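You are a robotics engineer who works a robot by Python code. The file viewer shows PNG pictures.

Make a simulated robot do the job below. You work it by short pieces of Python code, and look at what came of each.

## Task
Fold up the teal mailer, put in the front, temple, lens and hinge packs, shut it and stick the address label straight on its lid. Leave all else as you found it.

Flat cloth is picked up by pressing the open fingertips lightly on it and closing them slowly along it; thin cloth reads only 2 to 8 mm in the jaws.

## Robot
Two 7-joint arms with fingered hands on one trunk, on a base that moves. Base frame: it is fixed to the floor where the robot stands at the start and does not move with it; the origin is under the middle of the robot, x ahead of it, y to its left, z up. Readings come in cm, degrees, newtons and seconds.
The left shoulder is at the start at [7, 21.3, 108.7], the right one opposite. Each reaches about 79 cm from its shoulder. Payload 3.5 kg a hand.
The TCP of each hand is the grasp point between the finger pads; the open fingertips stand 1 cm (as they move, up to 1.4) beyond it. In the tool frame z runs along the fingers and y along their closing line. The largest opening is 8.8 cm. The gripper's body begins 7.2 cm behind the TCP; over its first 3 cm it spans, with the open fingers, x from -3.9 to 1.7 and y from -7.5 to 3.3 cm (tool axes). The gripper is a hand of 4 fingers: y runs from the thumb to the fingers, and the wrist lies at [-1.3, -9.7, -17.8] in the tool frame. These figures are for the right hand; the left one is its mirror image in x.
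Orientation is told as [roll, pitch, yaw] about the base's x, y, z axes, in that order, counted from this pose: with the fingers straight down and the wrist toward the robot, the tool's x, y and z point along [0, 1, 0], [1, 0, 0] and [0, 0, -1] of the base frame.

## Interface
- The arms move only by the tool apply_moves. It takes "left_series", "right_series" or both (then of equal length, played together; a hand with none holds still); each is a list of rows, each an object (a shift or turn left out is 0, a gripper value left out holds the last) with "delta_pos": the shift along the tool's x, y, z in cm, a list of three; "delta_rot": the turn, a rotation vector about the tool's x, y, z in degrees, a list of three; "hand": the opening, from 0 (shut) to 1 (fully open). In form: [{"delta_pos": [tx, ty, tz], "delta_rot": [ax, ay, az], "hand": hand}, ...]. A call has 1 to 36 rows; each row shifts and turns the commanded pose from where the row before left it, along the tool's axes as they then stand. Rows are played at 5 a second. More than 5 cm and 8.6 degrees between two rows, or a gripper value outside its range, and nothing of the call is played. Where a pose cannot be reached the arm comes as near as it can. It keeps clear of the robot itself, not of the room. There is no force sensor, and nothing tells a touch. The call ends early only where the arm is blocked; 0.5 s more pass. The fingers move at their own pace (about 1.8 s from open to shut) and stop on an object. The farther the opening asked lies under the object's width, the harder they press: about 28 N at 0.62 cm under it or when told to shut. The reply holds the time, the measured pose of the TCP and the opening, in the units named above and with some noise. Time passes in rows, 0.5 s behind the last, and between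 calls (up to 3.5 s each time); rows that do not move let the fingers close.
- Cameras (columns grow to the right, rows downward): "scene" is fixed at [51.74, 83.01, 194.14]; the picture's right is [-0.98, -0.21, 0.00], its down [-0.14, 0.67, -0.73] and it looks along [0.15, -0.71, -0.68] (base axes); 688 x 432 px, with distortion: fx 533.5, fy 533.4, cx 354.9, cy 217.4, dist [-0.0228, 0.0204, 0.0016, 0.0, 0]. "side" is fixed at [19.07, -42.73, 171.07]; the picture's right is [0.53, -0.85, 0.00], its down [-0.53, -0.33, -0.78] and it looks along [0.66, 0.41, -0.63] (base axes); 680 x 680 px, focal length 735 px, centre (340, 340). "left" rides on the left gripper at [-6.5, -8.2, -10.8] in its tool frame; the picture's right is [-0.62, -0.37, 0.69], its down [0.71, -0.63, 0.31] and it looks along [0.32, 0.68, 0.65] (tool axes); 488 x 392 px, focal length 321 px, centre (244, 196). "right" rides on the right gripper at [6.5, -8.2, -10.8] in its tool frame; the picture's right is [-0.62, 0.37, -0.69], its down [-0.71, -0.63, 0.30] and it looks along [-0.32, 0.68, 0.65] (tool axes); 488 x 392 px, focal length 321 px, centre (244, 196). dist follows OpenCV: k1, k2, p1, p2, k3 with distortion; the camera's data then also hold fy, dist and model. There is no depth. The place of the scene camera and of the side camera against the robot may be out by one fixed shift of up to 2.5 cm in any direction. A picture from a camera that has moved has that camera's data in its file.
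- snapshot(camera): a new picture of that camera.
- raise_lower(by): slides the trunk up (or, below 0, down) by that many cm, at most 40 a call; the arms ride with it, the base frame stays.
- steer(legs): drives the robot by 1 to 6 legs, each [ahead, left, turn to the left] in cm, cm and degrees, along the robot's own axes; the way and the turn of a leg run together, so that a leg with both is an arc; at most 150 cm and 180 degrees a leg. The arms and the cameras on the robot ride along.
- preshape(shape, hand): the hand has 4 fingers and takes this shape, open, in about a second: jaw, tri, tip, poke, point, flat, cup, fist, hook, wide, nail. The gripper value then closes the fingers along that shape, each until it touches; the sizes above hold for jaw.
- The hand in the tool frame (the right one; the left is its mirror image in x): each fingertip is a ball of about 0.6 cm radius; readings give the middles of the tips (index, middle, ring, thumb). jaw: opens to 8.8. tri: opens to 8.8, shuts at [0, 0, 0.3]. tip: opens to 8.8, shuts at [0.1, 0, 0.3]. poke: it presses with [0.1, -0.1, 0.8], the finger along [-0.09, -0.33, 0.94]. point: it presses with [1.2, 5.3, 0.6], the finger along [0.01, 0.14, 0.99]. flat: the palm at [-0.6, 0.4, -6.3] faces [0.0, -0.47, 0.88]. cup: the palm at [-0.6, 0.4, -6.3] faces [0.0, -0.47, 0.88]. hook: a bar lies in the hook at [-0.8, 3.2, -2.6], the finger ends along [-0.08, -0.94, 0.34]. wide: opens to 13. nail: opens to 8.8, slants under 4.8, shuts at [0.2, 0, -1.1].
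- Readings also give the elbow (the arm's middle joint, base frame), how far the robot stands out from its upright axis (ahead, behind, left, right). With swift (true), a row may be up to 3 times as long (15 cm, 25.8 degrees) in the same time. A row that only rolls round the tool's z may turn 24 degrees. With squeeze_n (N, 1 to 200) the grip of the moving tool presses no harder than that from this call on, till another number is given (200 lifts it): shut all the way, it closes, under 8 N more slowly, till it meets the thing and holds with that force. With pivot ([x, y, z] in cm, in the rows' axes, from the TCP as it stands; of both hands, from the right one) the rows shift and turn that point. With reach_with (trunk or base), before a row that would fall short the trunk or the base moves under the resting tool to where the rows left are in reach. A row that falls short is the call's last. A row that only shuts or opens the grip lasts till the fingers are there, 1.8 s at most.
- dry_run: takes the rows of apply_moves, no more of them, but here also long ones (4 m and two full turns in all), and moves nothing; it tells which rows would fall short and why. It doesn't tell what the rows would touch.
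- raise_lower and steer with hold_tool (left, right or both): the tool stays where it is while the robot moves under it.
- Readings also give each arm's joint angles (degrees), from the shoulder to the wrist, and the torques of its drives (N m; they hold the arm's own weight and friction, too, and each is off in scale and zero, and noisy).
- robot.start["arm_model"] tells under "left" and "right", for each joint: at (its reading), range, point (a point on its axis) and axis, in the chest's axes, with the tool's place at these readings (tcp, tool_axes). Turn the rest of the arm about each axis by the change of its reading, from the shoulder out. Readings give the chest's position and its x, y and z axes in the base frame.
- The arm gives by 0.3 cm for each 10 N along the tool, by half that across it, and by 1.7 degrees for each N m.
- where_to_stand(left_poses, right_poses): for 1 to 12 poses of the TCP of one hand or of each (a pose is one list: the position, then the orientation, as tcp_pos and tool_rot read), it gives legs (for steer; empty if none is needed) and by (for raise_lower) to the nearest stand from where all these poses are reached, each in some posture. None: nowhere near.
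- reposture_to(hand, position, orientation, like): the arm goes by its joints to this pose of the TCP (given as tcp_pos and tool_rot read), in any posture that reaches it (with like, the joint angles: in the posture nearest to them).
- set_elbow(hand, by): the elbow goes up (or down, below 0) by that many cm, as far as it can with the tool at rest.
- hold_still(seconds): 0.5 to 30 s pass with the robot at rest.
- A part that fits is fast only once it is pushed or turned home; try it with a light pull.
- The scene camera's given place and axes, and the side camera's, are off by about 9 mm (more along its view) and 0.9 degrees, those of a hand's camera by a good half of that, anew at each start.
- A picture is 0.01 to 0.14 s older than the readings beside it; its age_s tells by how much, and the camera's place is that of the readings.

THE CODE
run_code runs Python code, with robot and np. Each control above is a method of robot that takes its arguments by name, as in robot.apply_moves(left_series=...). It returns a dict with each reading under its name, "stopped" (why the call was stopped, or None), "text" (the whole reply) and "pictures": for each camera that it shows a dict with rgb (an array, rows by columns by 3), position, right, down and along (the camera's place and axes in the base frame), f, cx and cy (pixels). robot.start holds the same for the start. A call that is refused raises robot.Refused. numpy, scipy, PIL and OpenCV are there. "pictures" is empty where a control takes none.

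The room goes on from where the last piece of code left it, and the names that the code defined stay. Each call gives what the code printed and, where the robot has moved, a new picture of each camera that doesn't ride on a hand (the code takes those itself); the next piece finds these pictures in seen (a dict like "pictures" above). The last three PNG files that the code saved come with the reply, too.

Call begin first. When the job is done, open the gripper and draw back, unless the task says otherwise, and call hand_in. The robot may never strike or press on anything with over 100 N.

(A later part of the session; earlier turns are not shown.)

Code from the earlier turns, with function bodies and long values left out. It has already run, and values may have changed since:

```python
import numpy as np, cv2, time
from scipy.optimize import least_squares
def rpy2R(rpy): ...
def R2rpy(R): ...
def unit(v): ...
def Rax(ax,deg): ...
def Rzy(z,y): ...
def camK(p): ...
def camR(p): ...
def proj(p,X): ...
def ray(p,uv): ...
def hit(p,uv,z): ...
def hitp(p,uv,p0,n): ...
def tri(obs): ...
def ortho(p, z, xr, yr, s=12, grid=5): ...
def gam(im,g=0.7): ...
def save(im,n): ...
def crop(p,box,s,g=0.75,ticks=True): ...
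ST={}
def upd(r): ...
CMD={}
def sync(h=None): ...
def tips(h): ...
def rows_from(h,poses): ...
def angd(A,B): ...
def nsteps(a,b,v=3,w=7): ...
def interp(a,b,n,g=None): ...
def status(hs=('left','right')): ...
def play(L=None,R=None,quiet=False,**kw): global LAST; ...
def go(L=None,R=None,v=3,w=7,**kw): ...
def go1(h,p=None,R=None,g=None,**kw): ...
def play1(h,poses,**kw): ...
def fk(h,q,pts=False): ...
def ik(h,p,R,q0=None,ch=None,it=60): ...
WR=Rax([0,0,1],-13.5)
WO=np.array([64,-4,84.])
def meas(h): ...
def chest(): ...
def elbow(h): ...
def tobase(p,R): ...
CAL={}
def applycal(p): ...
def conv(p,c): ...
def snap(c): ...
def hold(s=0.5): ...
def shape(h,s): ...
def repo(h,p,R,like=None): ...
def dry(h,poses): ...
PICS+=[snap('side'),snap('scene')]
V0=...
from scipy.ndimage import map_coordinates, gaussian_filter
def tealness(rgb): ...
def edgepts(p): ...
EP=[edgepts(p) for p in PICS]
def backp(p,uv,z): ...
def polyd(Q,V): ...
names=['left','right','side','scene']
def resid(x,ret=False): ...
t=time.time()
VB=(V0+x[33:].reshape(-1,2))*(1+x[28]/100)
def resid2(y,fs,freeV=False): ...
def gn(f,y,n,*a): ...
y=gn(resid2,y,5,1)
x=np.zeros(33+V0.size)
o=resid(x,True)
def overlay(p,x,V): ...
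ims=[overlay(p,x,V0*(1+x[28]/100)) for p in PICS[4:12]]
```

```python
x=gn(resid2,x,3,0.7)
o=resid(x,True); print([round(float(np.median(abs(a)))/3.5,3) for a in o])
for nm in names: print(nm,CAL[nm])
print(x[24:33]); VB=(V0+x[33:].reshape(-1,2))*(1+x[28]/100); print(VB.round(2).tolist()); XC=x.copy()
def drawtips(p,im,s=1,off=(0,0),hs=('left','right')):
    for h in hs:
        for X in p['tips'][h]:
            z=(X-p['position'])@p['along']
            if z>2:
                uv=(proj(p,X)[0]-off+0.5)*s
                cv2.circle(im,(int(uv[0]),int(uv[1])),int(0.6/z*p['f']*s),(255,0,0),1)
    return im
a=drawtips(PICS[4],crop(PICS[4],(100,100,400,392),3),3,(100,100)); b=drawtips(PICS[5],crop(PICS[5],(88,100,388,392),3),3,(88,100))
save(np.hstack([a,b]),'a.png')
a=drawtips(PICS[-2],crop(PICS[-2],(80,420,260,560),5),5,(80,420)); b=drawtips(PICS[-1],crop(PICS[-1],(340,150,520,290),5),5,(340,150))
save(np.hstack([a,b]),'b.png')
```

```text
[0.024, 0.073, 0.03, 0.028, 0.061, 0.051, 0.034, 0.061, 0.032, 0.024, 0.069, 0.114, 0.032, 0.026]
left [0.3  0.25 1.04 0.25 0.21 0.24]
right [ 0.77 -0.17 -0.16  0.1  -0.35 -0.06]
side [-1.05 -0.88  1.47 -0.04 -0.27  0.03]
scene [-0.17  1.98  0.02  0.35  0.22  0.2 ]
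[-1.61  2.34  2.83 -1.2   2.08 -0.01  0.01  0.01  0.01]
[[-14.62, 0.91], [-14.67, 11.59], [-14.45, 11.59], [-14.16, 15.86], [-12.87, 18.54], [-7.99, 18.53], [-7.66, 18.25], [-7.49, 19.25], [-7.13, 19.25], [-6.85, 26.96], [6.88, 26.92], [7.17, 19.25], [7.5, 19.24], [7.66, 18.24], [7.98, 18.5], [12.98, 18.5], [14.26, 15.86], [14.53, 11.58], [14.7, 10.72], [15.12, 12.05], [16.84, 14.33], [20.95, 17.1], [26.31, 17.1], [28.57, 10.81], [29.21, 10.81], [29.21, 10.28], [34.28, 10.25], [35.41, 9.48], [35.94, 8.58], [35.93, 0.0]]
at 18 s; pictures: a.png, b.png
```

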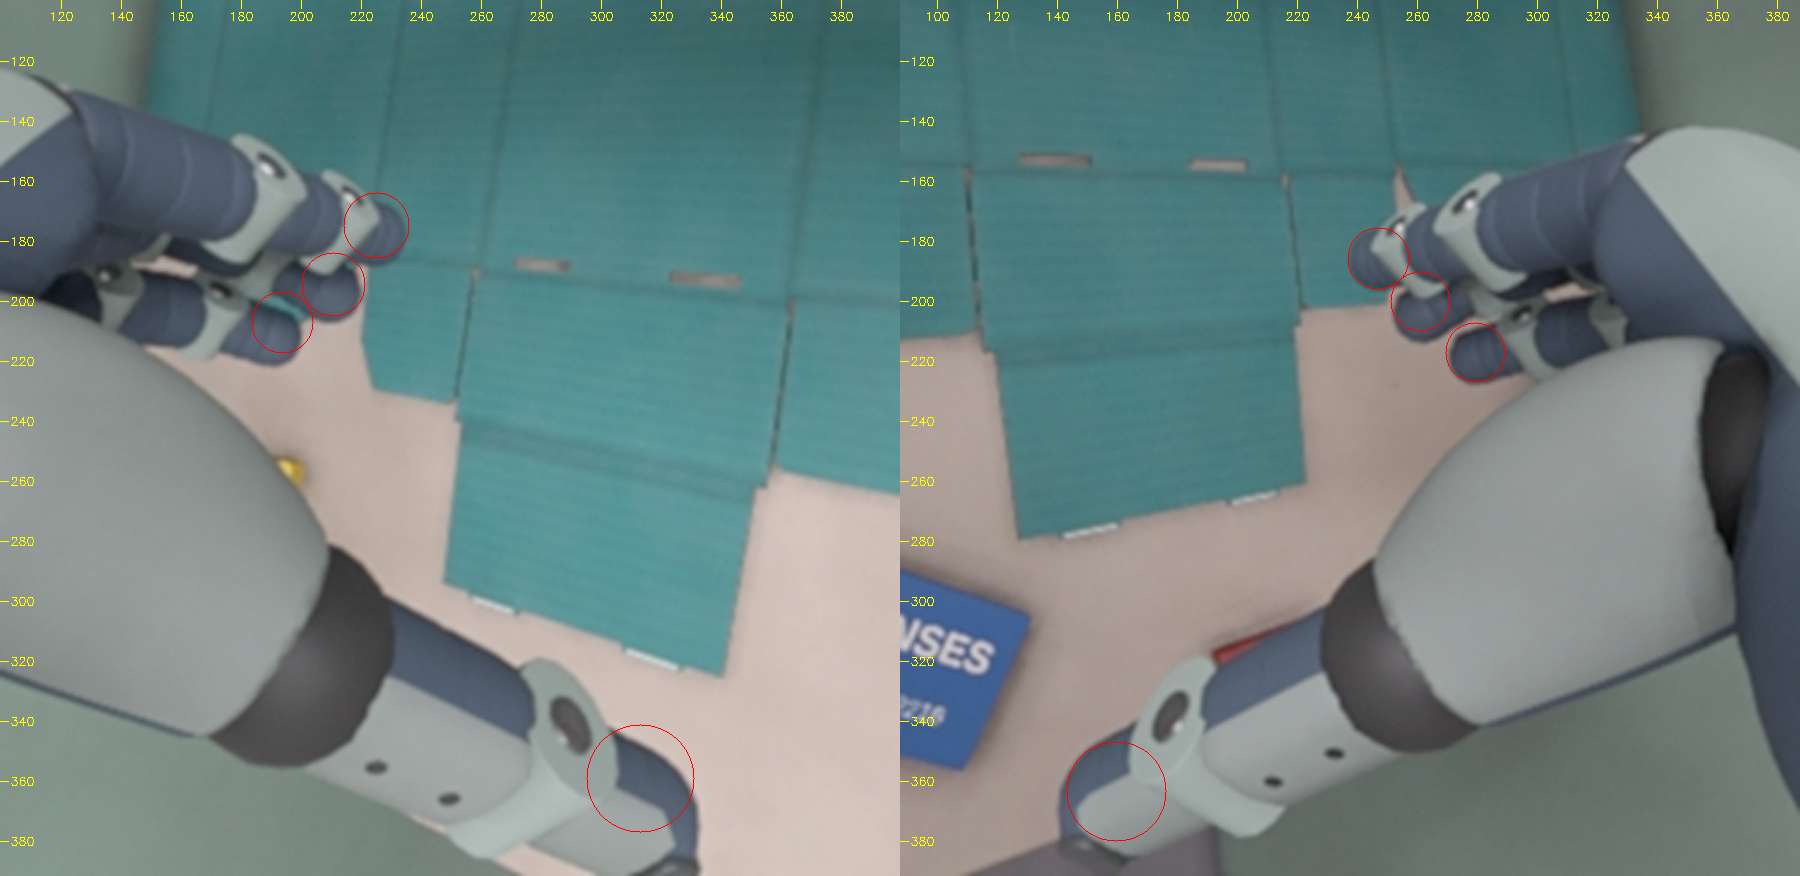

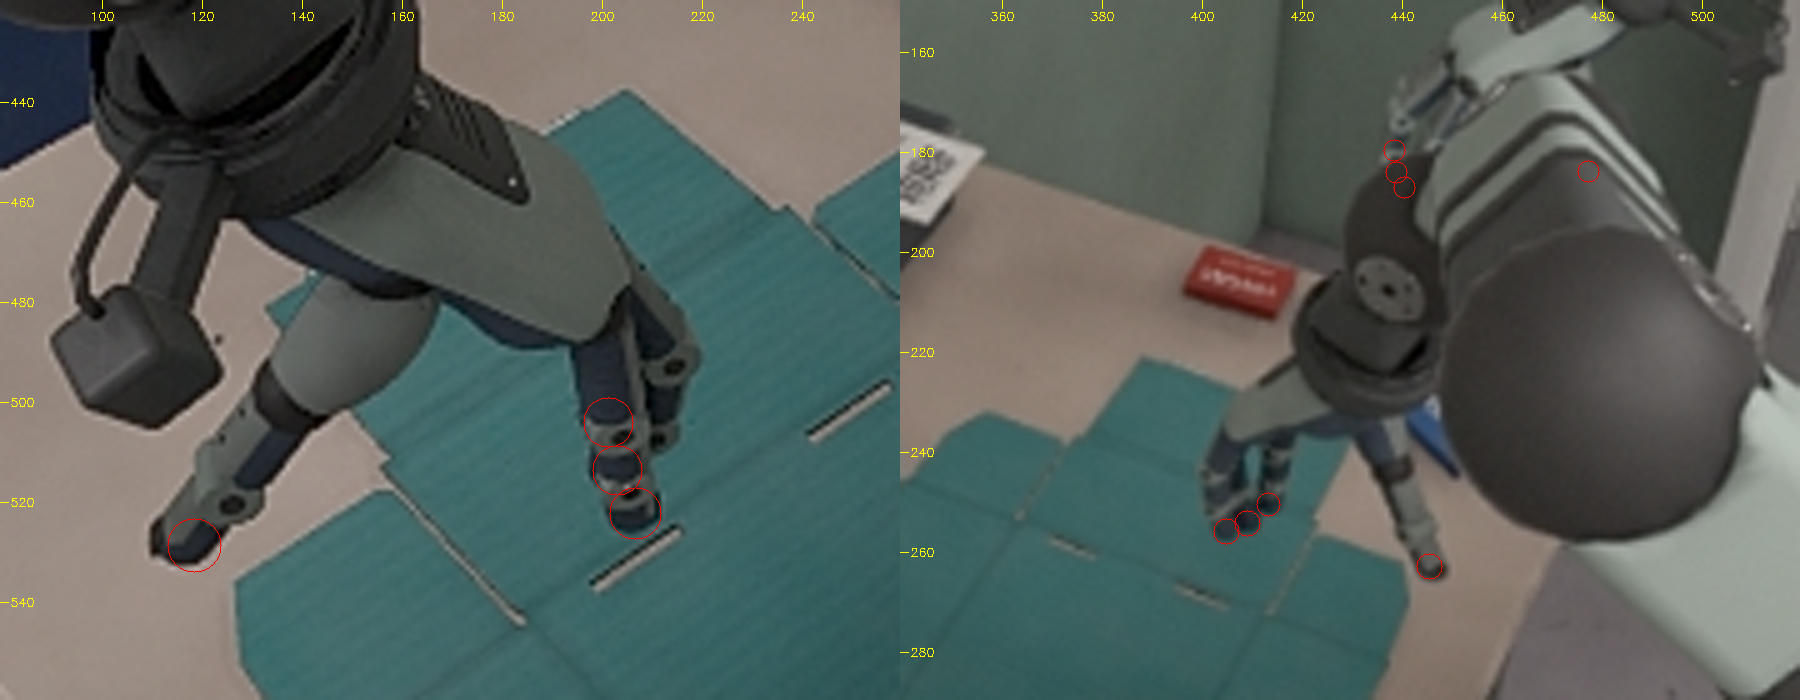

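```python
def reframe(o,yaw):
    global WR,WO
    o=np.array(o,float); Rz=Rax([0,0,1],yaw)
    WO=WO+WR@o; WR=WR@Rz
    for h in CMD: CMD[h]=(Rz.T@(CMD[h][0]-o),Rz.T@CMD[h][1])
    for p in PICS:
        p['pos_raw']=Rz.T@(p['pos_raw']-o); p['R_raw']=p['R_raw']@Rz; applycal(p)
reframe([2.34,2.83,-1.75],-1.2); status(); print(WO, chest()[0])
def camtool(h):
    sx=1 if h=='right' else -1
    return np.array([6.5*sx,-8.2,-10.8]), unit([-0.32*sx,0.68,0.65])
go(L=([-8,8,18],rpy2R([0,0,0])),R=([-10,-16,16],rpy2R([0,-15,50])))
ims=[];ims2=[]
for s,g in [('nail',1),('nail',0.4),('nail',0),('poke',None),('point',None),('hook',None),('tip',0),('flat',None)]:
    if ST['left_shape']!=s: shape('left',s)
    if g is not None: go1('left',g=g,quiet=True)
    hold(0.5)
    print(s,g,ST['left_grip_width'],ST['left_fingertips'])
    a=snap('right'); b=snap('left'); c=snap('side')
    ims.append(gam(a['rgb'])); ims2.append(cv2.resize(gam(c['rgb'][400:580,80:300]),(488,392),interpolation=cv2.INTER_CUBIC))
save(np.vstack([np.hstack(ims[:4]),np.hstack(ims[4:])]),'a.png'); save(np.vstack([np.hstack(ims2[:4]),np.hstack(ims2[4:])]),'b.png')
```

```text
L pos [-14.4    0.48  21.83] rpy [  0.1  20.1 -18.5] err [-0.04 -0.39  0.08] 0.3deg w 8.78 q [137.  17.  60. 117.  53. -16. -10.]
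R pos [-11.67 -29.07  19.73] rpy [ 0.  -0.3 31.4] err [ 0.06  0.01 -0.02] 0.4deg w 8.75 q [144.  72.  44. 130.  51.   0. -64.]
[66.94 -1.79 82.25] [-55.    -4.88  36.42]
L pos [-7.99  8.09 18.02] rpy [ 0.  -0.2 -0.1] err [0.01 0.09 0.02] 0.2deg w 8.78 q [134.  24.  49. 125.  54.  16.   3.]
R pos [-10.05 -16.09  16.12] rpy [  0.  -15.2  49.9] err [-0.05 -0.09  0.12] 0.2deg w 8.81 q [121.  60.  47. 130.  18.  11. -79.]
nail 1 8.58 [[0.02, 4.68, 0.24], [0.62, -0.26, -4.01], [2.15, -0.62, -4.64], [-0.08, -5.02, 0.08]]
nail 0.4 3.65 [[-0.09, 2.42, -1.1], [0.67, -0.26, -3.93], [2.05, -0.6, -4.63], [-0.11, -2.45, -1.18]]
nail 0 0.0 [[-0.39, 0.17, -1.08], [0.71, -0.26, -4.2], [2.13, -0.56, -4.94], [-0.24, -0.51, -1.18]]
poke None 0.0 [[-0.22, 0.19, 0.24], [0.69, -0.35, -3.84], [2.03, -0.61, -4.66], [-0.58, -0.25, -3.41]]
point None 0.0 [[-1.13, 4.93, 0.2], [0.82, -0.59, -4.74], [2.08, -0.79, -5.19], [-1.52, 2.62, -2.2]]
hook None 4.0 [[-0.65, 2.8, -1.43], [0.87, 3.11, -0.92], [2.41, 2.61, -1.22], [-4.19, 4.17, -3.5]]
tip 0 4.1 [[0.02, 4.45, 0.4], [0.83, -0.3, -3.97], [2.08, -0.63, -4.63], [-0.02, -0.64, 0.17]]
flat None 0.0 [[-0.8, 7.74, -1.52], [0.93, 8.91, -1.62], [2.68, 8.22, -2.0], [-3.41, 4.73, -3.95]]
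at 43 s; pictures: scene, side, a.png, b.png
```

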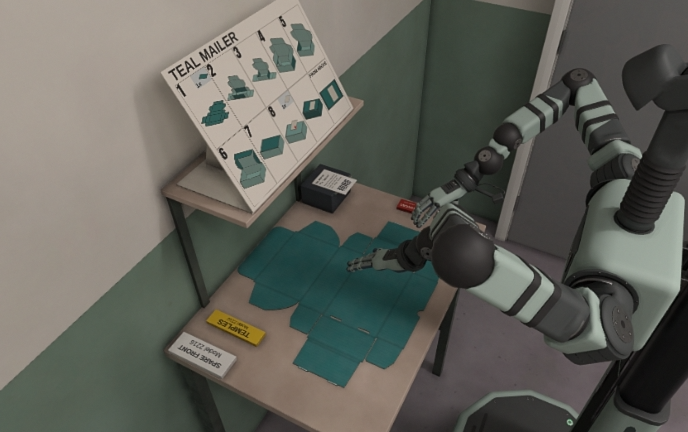

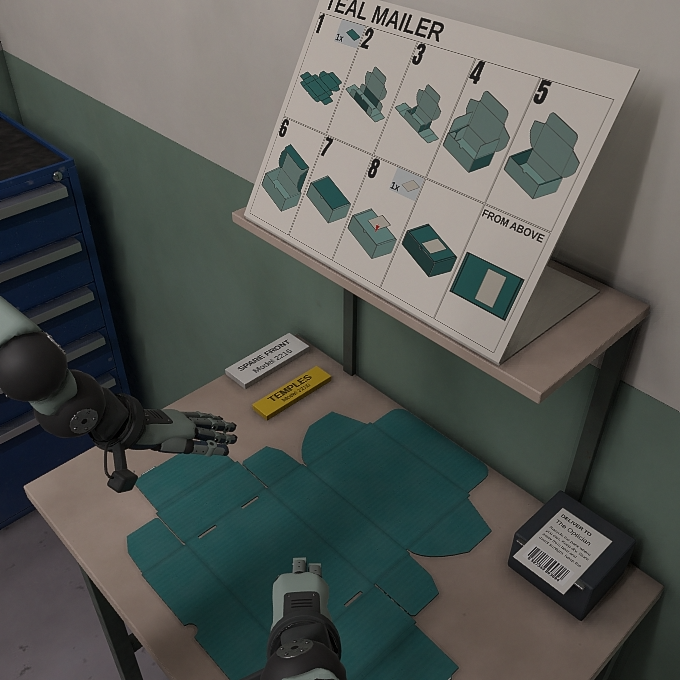

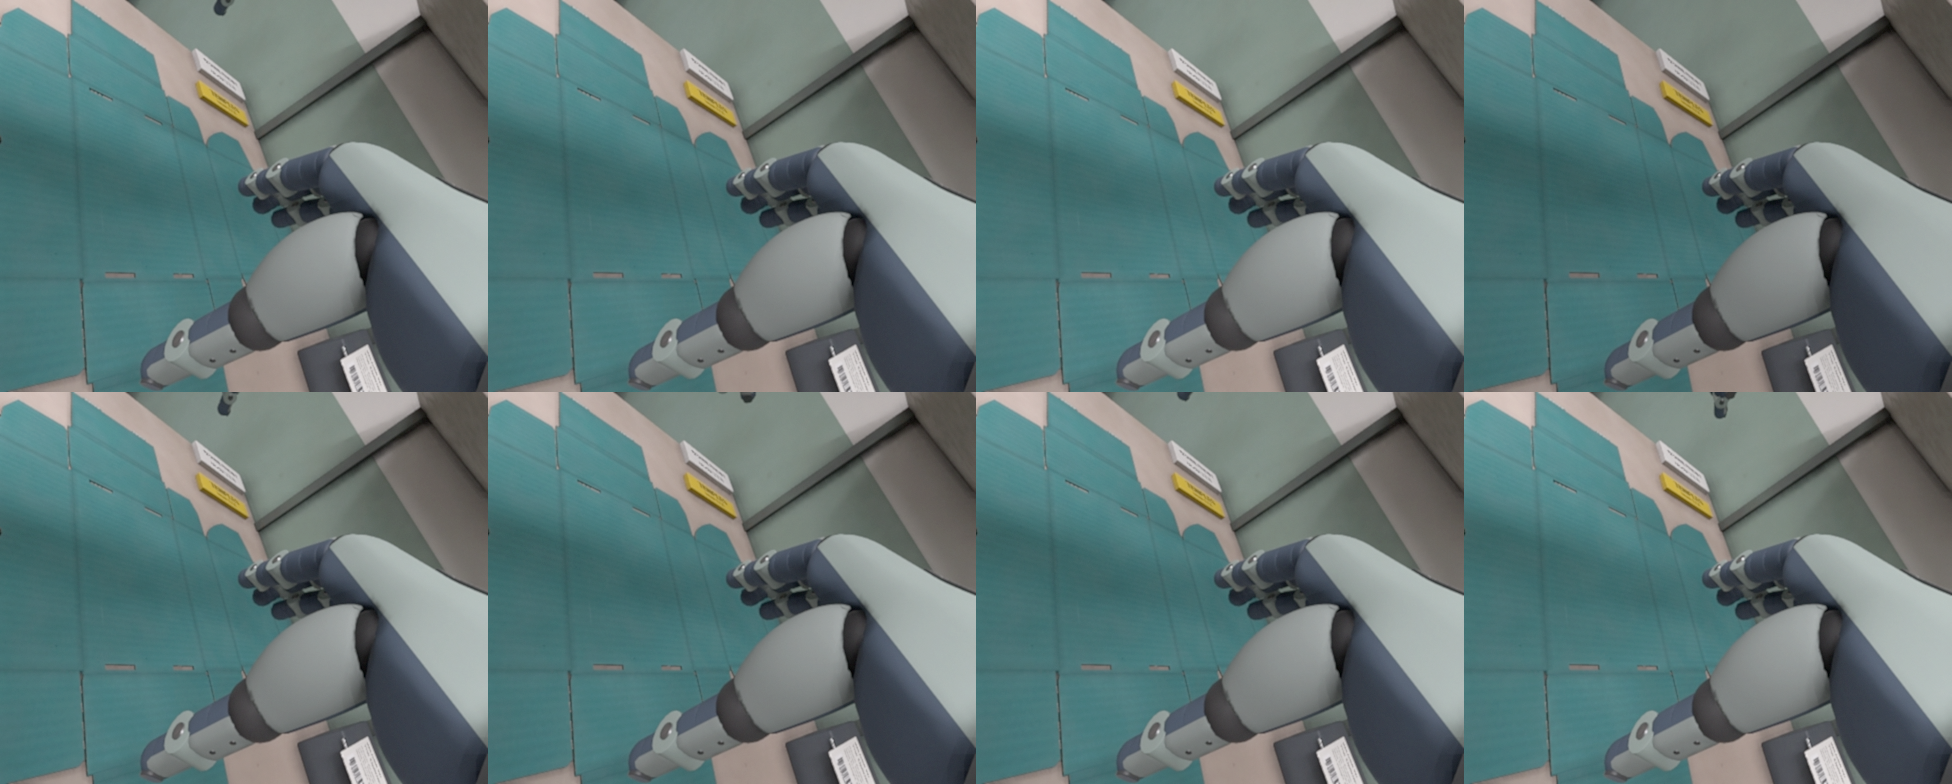

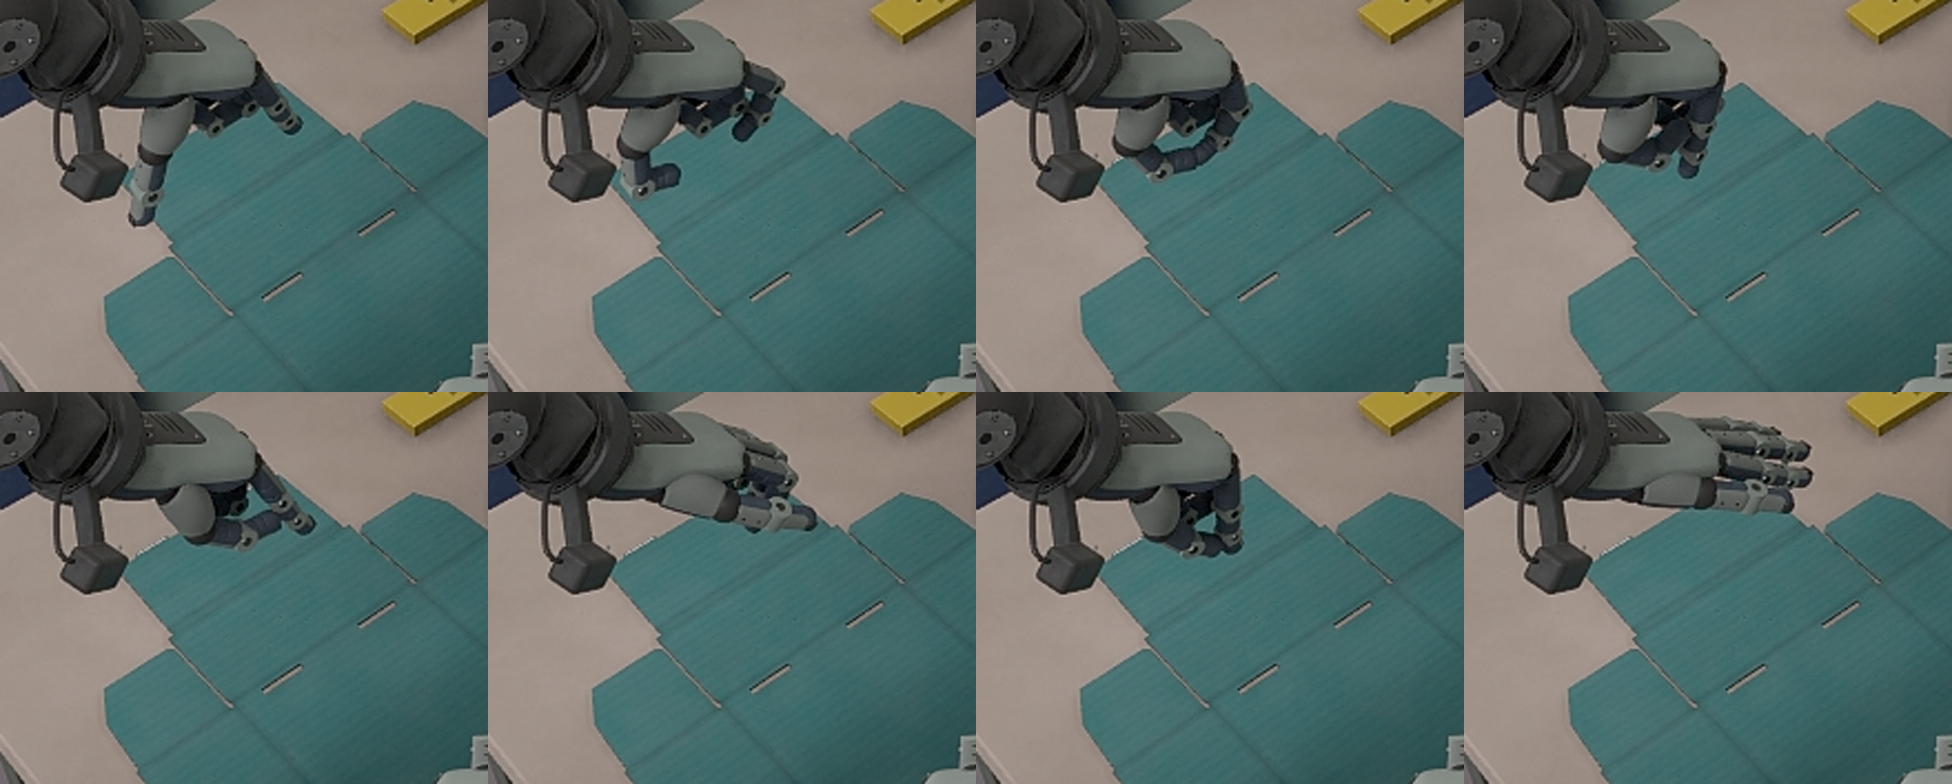

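```python
shape('left','nail'); go(L=([-8,4,8],rpy2R([0,0,0]),0.4),R=([0,-12,7],rpy2R([0,-25,80]))); hold(1.5)
print(ST['left_fingertips'],ST['left_grip_width'])
a=snap('right'); b=snap('left')
save(np.hstack([drawtips(a,crop(a,(0,0,330,300),3),3,(0,0)),drawtips(b,crop(b,(100,92,430,392),3),3,(100,92))]),'a.png')
```

```text
L pos [-8.13  3.93  8.2 ] rpy [ 0.  -0.2 -0.1] err [-0.13 -0.07  0.2 ] 0.2deg w 3.38 q [118.  12.  46. 119.  51.  30.  10.]
R pos [  0.22 -11.84   6.86] rpy [  0.2 -25.2  80.1] err [ 0.22  0.16 -0.14] 0.3deg w 8.81 q [ 92.  36.  50.  78. -10. -35. -99.]
[[-0.03, 2.37, -0.99], [0.75, -0.28, -3.92], [2.09, -0.65, -4.63], [-0.12, -2.42, -1.04]] 3.42
at 47 s; pictures: scene, side, a.png
```

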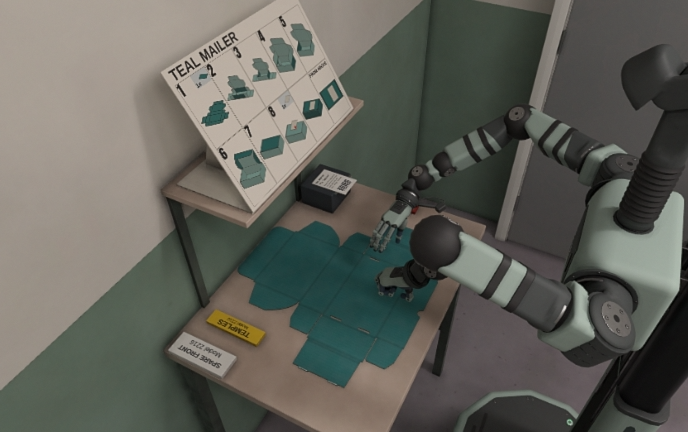

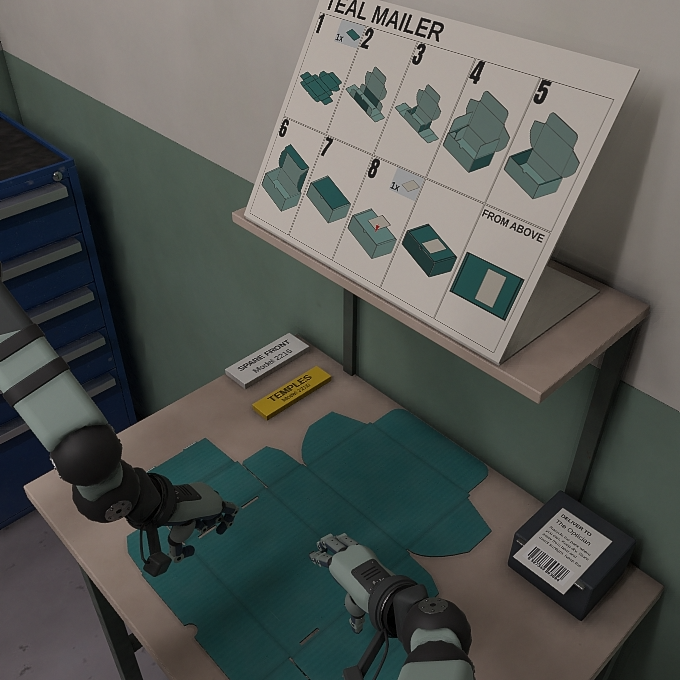

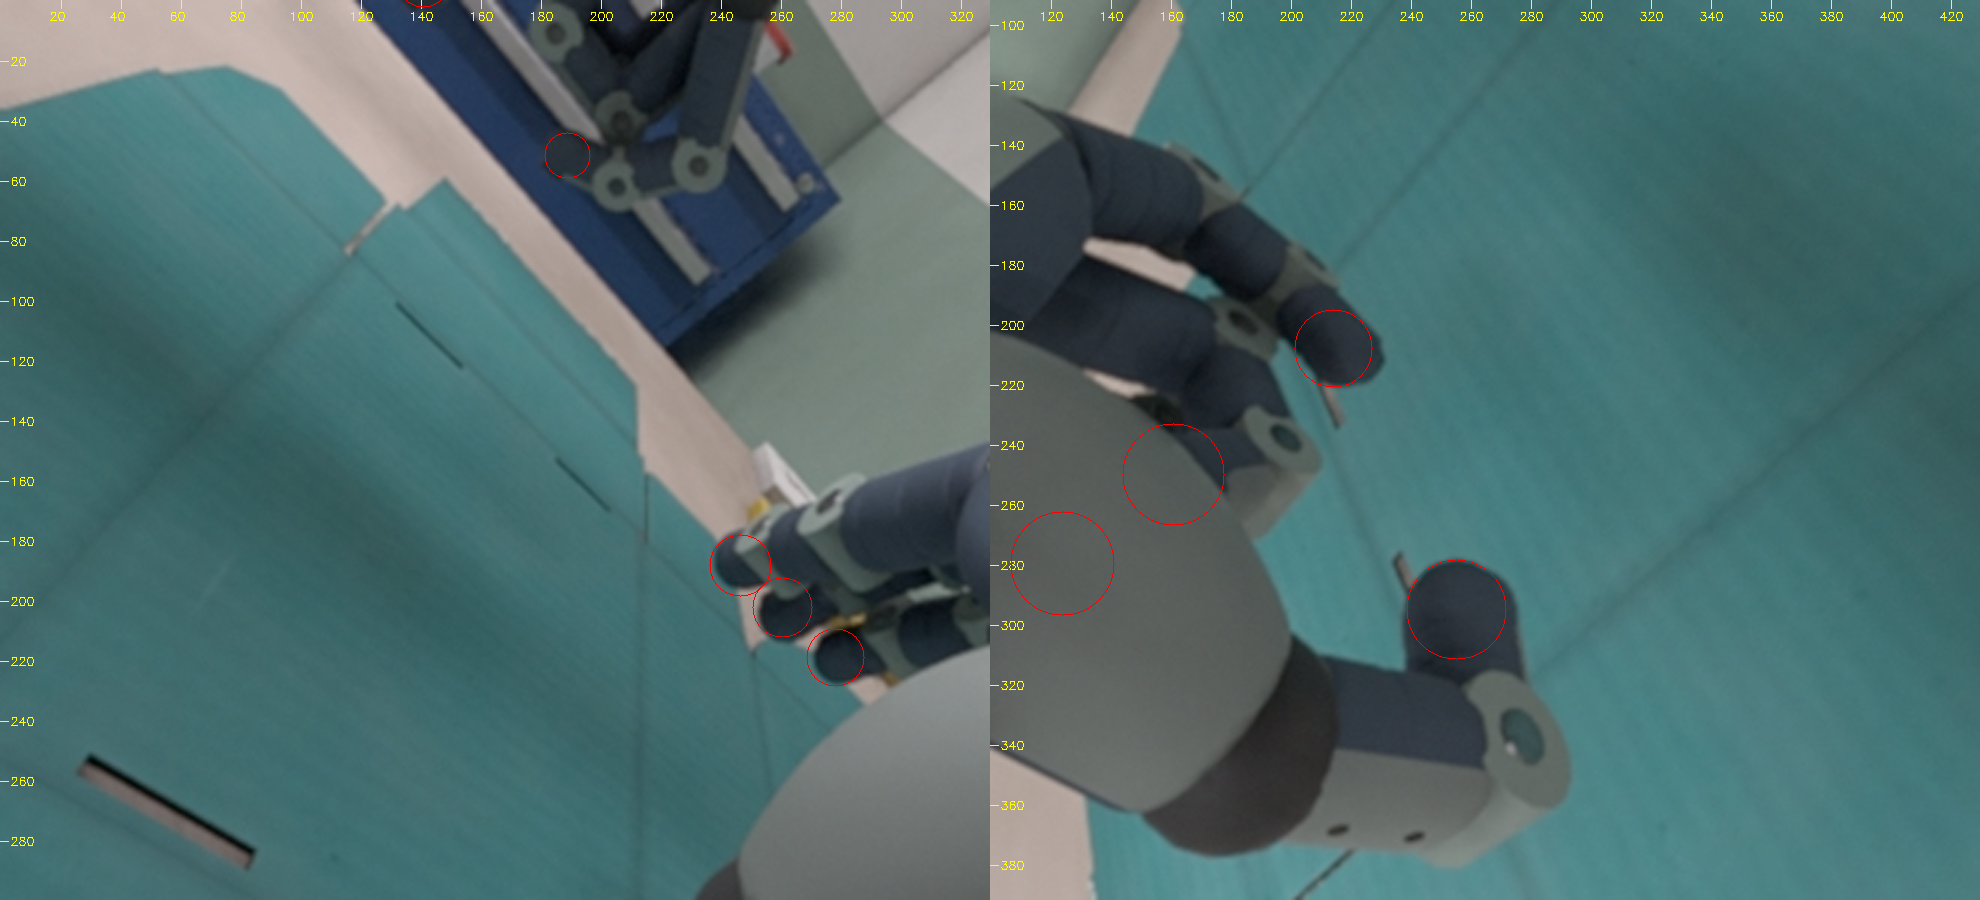

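```python
go(L=([-7,-2,3],rpy2R([0,0,0])),R=([2,-15,8],rpy2R([0,-18,105]))); hold(0.5)
a=snap('right'); 
save(drawtips(a,crop(a,(40,0,300,200),6,0.55),6,(40,0)),'a.png')
```

```text
L pos [-6.92 -2.19  3.04] rpy [ 0.  -0.1 -0.1] err [ 0.08 -0.19  0.04] 0.1deg w 3.42 q [107.  -1.  47. 105.  52.  30.  12.]
R pos [  2.29 -15.05   7.96] rpy [  0.  -17.9 105.2] err [ 0.29 -0.05 -0.04] 0.2deg w 8.81 q [  90.   21.   46.   45.  -10.  -73. -105.]
at 50 s; pictures: scene, side, a.png
```

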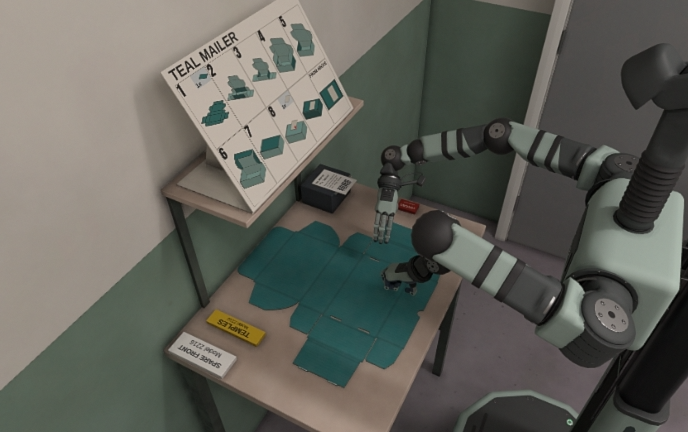

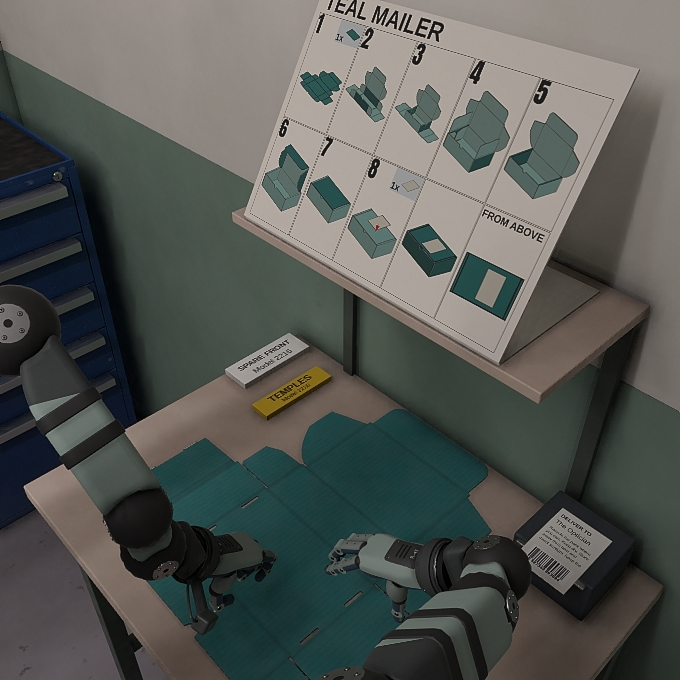

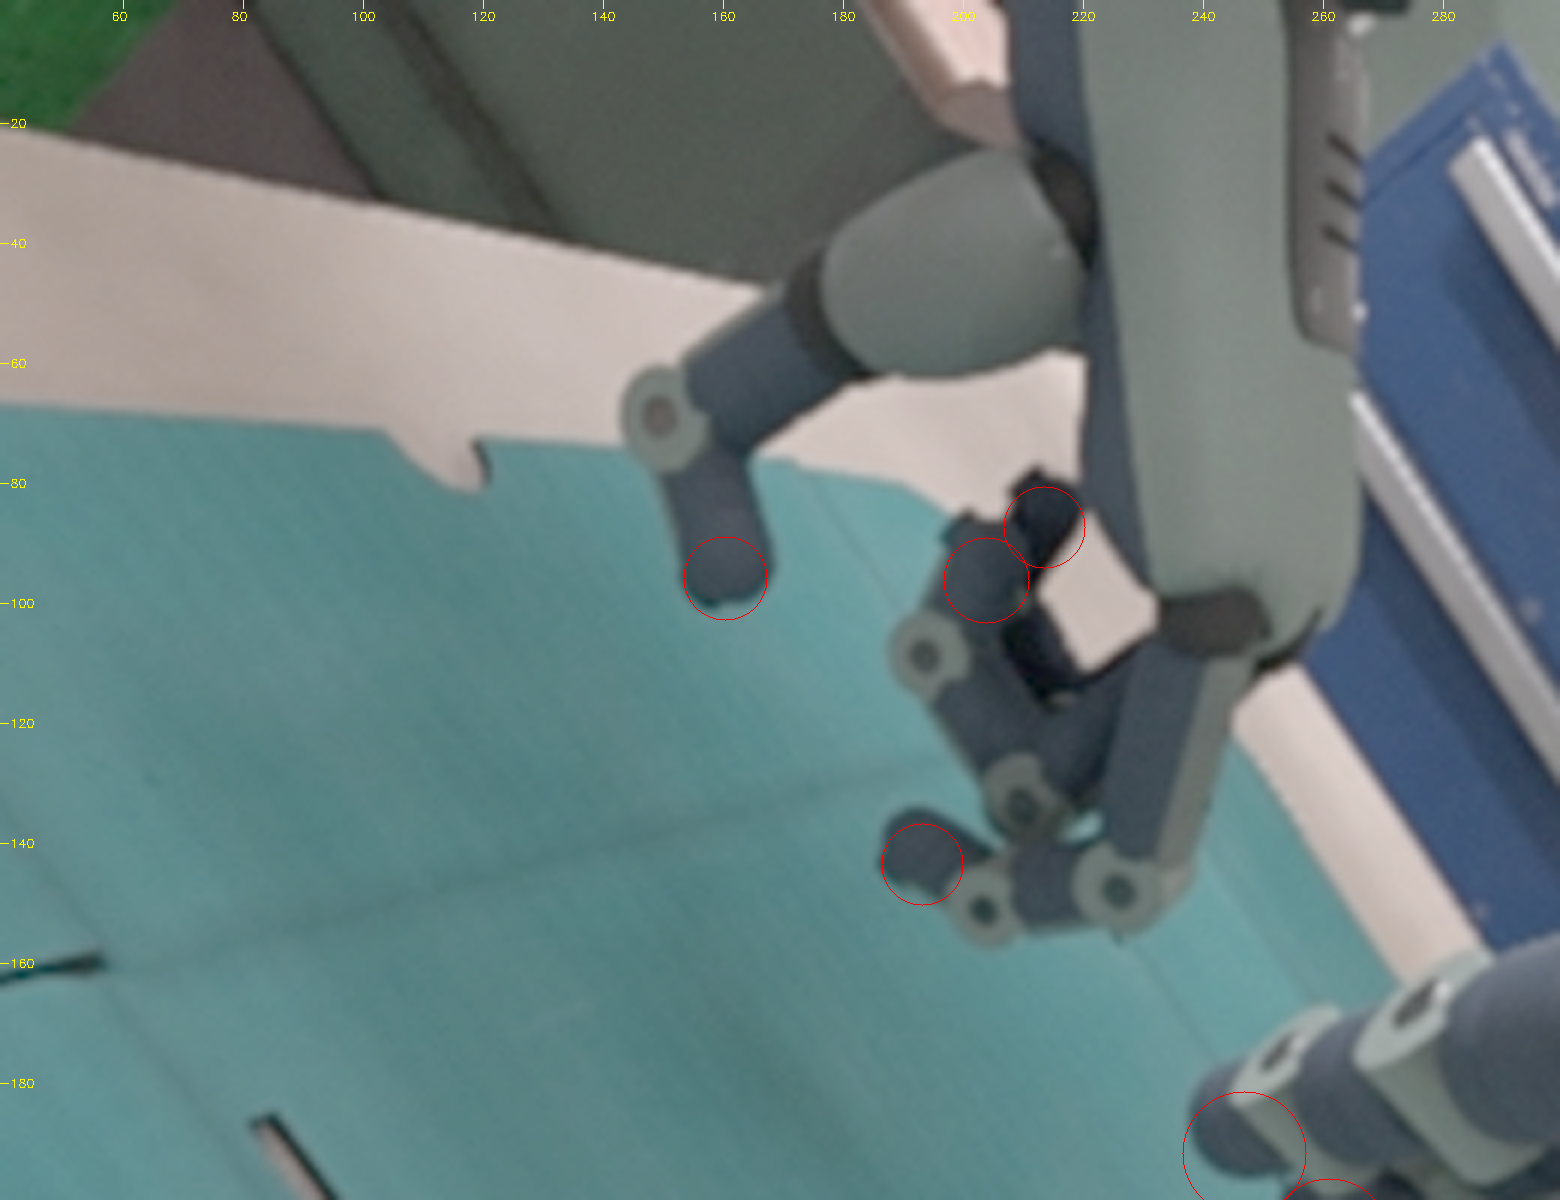

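```python
go(L=([-14,8,6],rpy2R([0,0,0])),R=([1,-4,3],rpy2R([0,0,80])))
def tq(h): return np.array(ST[h+'_joint torques'])
def force(h,t0):
    c,C=chest(); pp,RR,P,A=fk(h,ST[h+'_joint angles'],True)
    J=np.cross(A,pp-P)/100
    return C@np.linalg.lstsq(J,-(tq(h)-t0),rcond=None)[0]
t0=None
for z in [2,1.6,1.4,1.2,1.0,0.85,0.7]:
    go1('right',[1,-4,z],quiet=True)
    if t0 is None: t0=tq('right')
    p,R=meas('right'); print(z,p,(p-CMD['right'][0]),force('right',t0),tips('right')[:,2],ST['right_grip_width'])
    if force('right',t0)[2]>10: break
```

```text
L pos [-14.06   8.12   6.03] rpy [ 0.  -0.1 -0.1] err [-0.06  0.12  0.03] 0.1deg w 3.44 q [116.  15.  42. 133.  54.  42.  17.]
R pos [ 1.19 -3.87  3.06] rpy [ 0.   0.  80.1] err [0.19 0.13 0.06] 0.1deg w 8.81 q [ 98.  10.  42.  68.   7. -27. -87.]
2 [ 1.11 -3.88  2.08] [0.11 0.12 0.08] [0. 0. 0.] [1.81 1.77 2.1  2.  ] 8.81
1.6 [ 1.07 -3.86  1.85] [0.07 0.14 0.25] [-0.66 -0.31  0.5 ] [1.58 1.54 1.87 1.77] 8.81
1.4 [ 1.06 -3.79  1.52] [0.06 0.21 0.12] [-0.41 -0.54  0.68] [1.27 1.23 1.57 1.42] 8.81
1.2 [ 1.08 -4.    1.27] [ 0.08 -0.    0.07] [-1.63 -1.5   2.67] [1.01 0.97 1.31 1.18] 8.81
1.0 [ 1.06 -3.97  0.97] [ 0.06  0.03 -0.03] [-2.17 -2.47  3.1 ] [0.72 0.68 1.01 0.87] 8.81
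0.85 [ 1.09 -3.97  0.93] [0.09 0.03 0.08] [-0.56 -0.99  2.58] [0.69 0.65 0.98 0.82] 8.76
0.7 [ 1.01 -4.    0.91] [0.01 0.   0.21] [-2.6  -2.52  6.7 ] [0.67 0.63 0.96 0.8 ] 8.75
at 56 s; pictures: scene, side
```

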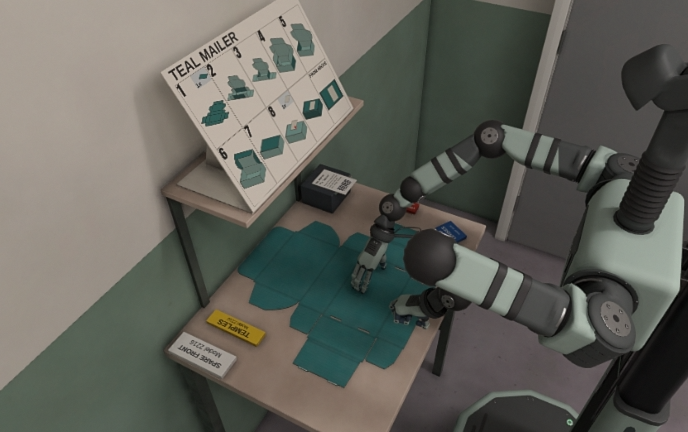

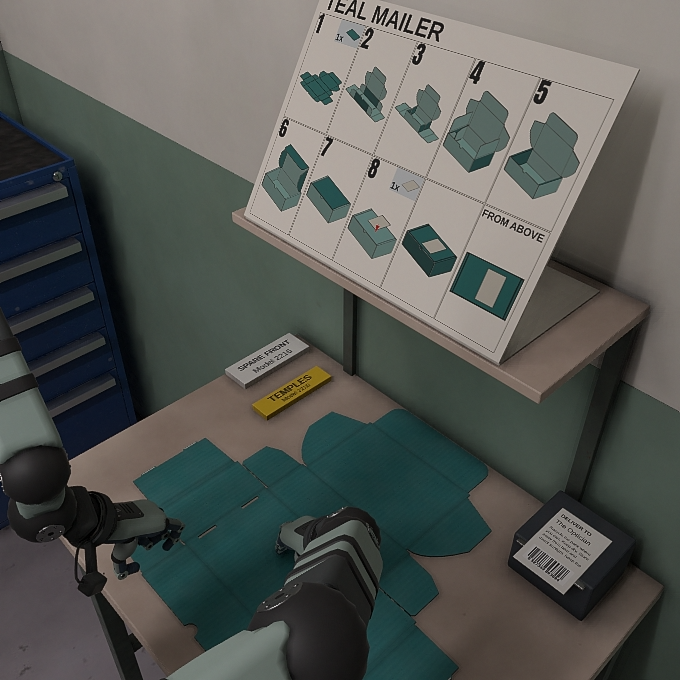

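```python
go1('right',[1,-4,0.55],quiet=True); print(force('right',t0))
def at(X,R,pt): return np.array(X,float)-R@np.array(pt,float)
TH=np.array(ST['left_fingertips'][3]); RL=rpy2R([0,-8,0])
go1('left',at([-16,6,2],RL,TH),RL)
tl=None
for z in [1.3,1.0,0.8,0.65,0.5,0.35,0.2]:
    go1('left',at([-16,6,z],RL,TH),quiet=True)
    if tl is None: tl=tq('left')
    p,R=meas('left'); print(z,(p-CMD['left'][0]),force('left',tl),tips('left')[3],tips('left')[0],ST['left_grip_width'])
    if force('left',tl)[2]>5: break
a=snap('left'); save(drawtips(a,crop(a,(120,150,400,392),4),4,(120,150)),'a.png')
```

```text
[-3.28 -3.54  9.28]
L pos [-13.65   6.09   1.32] rpy [ 0.  -7.9 -0.1] err [-0.19 -0.03  0.01] 0.1deg w 3.44 q [104.   3.  38. 126.  62.  56.  33.]
1.3 [-0.06 -0.11  0.07] [0. 0. 0.] [-16.05   5.9    1.38] [-11.3    5.98   1.99] 3.44
1.0 [-0.14 -0.19 -0.02] [-0.21  0.77  0.22] [-16.13   5.81   0.99] [-11.38   5.89   1.59] 3.44
0.8 [-0.07 -0.05  0.04] [ 1.06  0.78 -1.21] [-16.07   5.95   0.85] [-11.32   6.04   1.46] 3.44
0.65 [-0.09 -0.08  0.18] [-1.66  0.02  1.73] [-16.09   5.93   0.84] [-11.34   6.01   1.45] 3.44
0.5 [-0.06 -0.11  0.12] [-2.02  1.5   1.48] [-16.05   5.9    0.63] [-11.3    5.98   1.24] 3.44
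0.35 [-0.09 -0.01  0.06] [-1.37  0.46  1.86] [-16.09   5.99   0.42] [-11.34   6.07   1.03] 3.44
0.2 [ 0.03 -0.11  0.06] [-0.25 -0.06 -0.91] [-15.97   5.9    0.27] [-11.22   5.98   0.88] 3.44
at 61 s; pictures: scene, side, a.png
```

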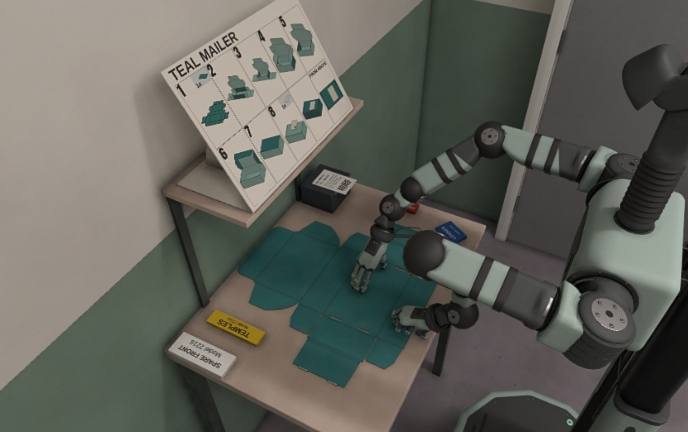

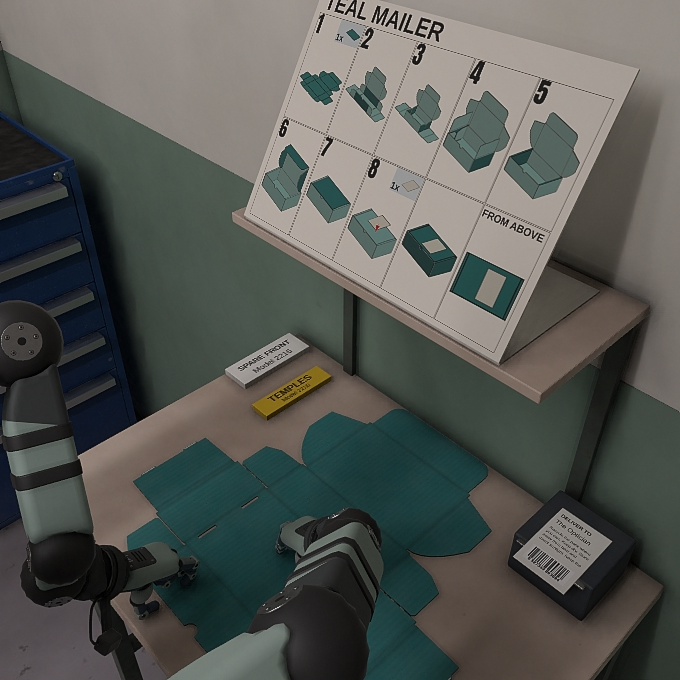

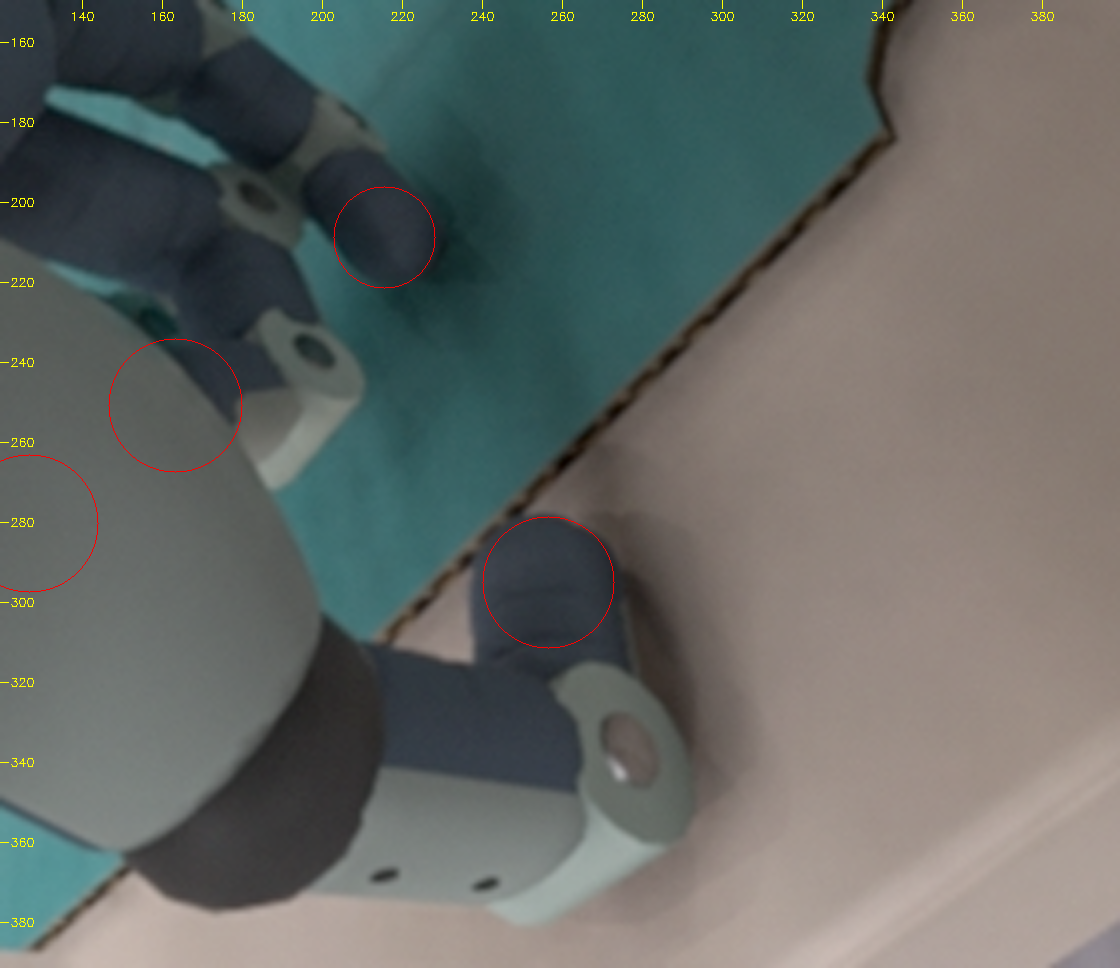

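```python
for z in [0.05,-0.1,-0.25]:
    go1('left',at([-16,6,z],RL,TH),quiet=True)
    p,R=meas('left'); print(z,(p-CMD['left'][0]),force('left',tl),tips('left')[3],tips('left')[0],ST['left_grip_width'],ST['left_fingertips'][3])
    if force('left',tl)[2]>4: break
```

```text
0.05 [0.02 0.03 0.15] [ 0.12 -0.45  0.53] [-15.87   6.04   0.35] [-11.22   6.11   0.82] 3.51 [-0.11, -2.3, -1.17]
-0.1 [-0.01 -0.01  0.26] [ 0.12 -0.23  2.65] [-15.9    6.     0.32] [-11.25   6.07   0.77] 3.6 [-0.11, -2.3, -1.17]
-0.25 [ 0.   -0.01  0.45] [ 1.16 -0.37  4.41] [-15.89   6.     0.36] [-11.24   6.08   0.81] 3.59 [-0.11, -2.3, -1.17]
at 63 s; pictures: scene, side
```

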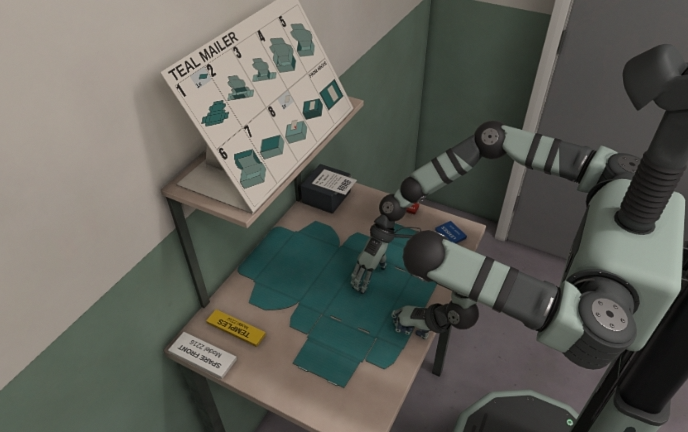

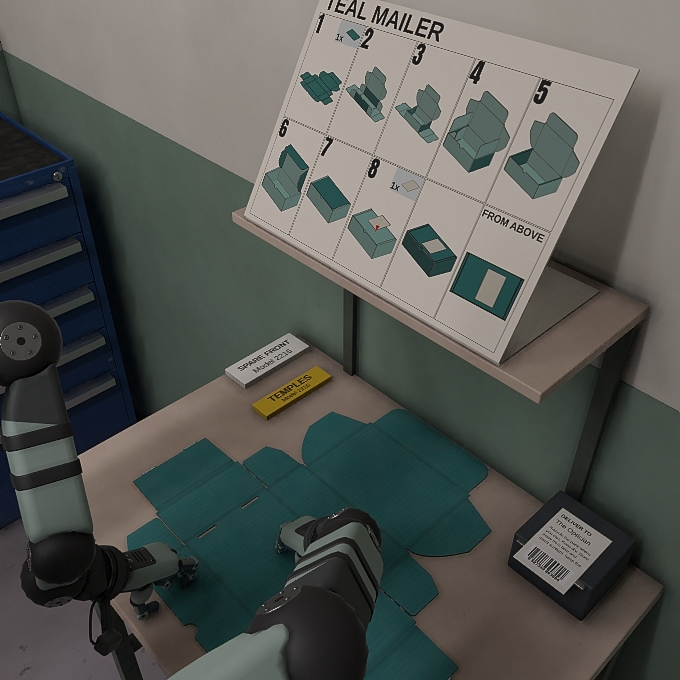

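```python
go1('left',at([-16,6,0.1],RL,TH),quiet=True)
go1('left',at([-14.7,6,0.1],RL,TH),v=0.3,quiet=True)
print(force('left',tl),tips('left')[3],ST['left_fingertips'][3])
a=snap('left')
ps=[(at([-7.45-7.25*np.cos(t)+0.15*min(1,t/0.1),6,0.1+7.25*np.sin(t)],RL,TH),RL) for t in np.radians(np.arange(2,21,2))]
play1('left',ps)
print(force('left',tl),tips('left')[3],ST['left_fingertips'][3])
b=snap('left')
save(np.hstack([drawtips(a,crop(a,(120,150,400,392),3),3,(120,150)),drawtips(b,crop(b,(120,150,400,392),3),3,(120,150))]),'a.png')
```

```text
[-8.45  1.77  7.92] [-15.02   5.89   0.5 ] [-0.08, -2.61, -1.17]
L pos [-11.48   6.04   1.96] rpy [ 0.  -7.9  0. ] err [ 0.09 -0.08  0.07] 0.1deg w 3.47 q [107.   5.  38. 124.  55.  53.  24.]
[-3.11  1.86  1.54] [-14.01   5.86   2.78] [-0.18, -2.39, -1.16]
at 68 s; pictures: scene, side, a.png
```

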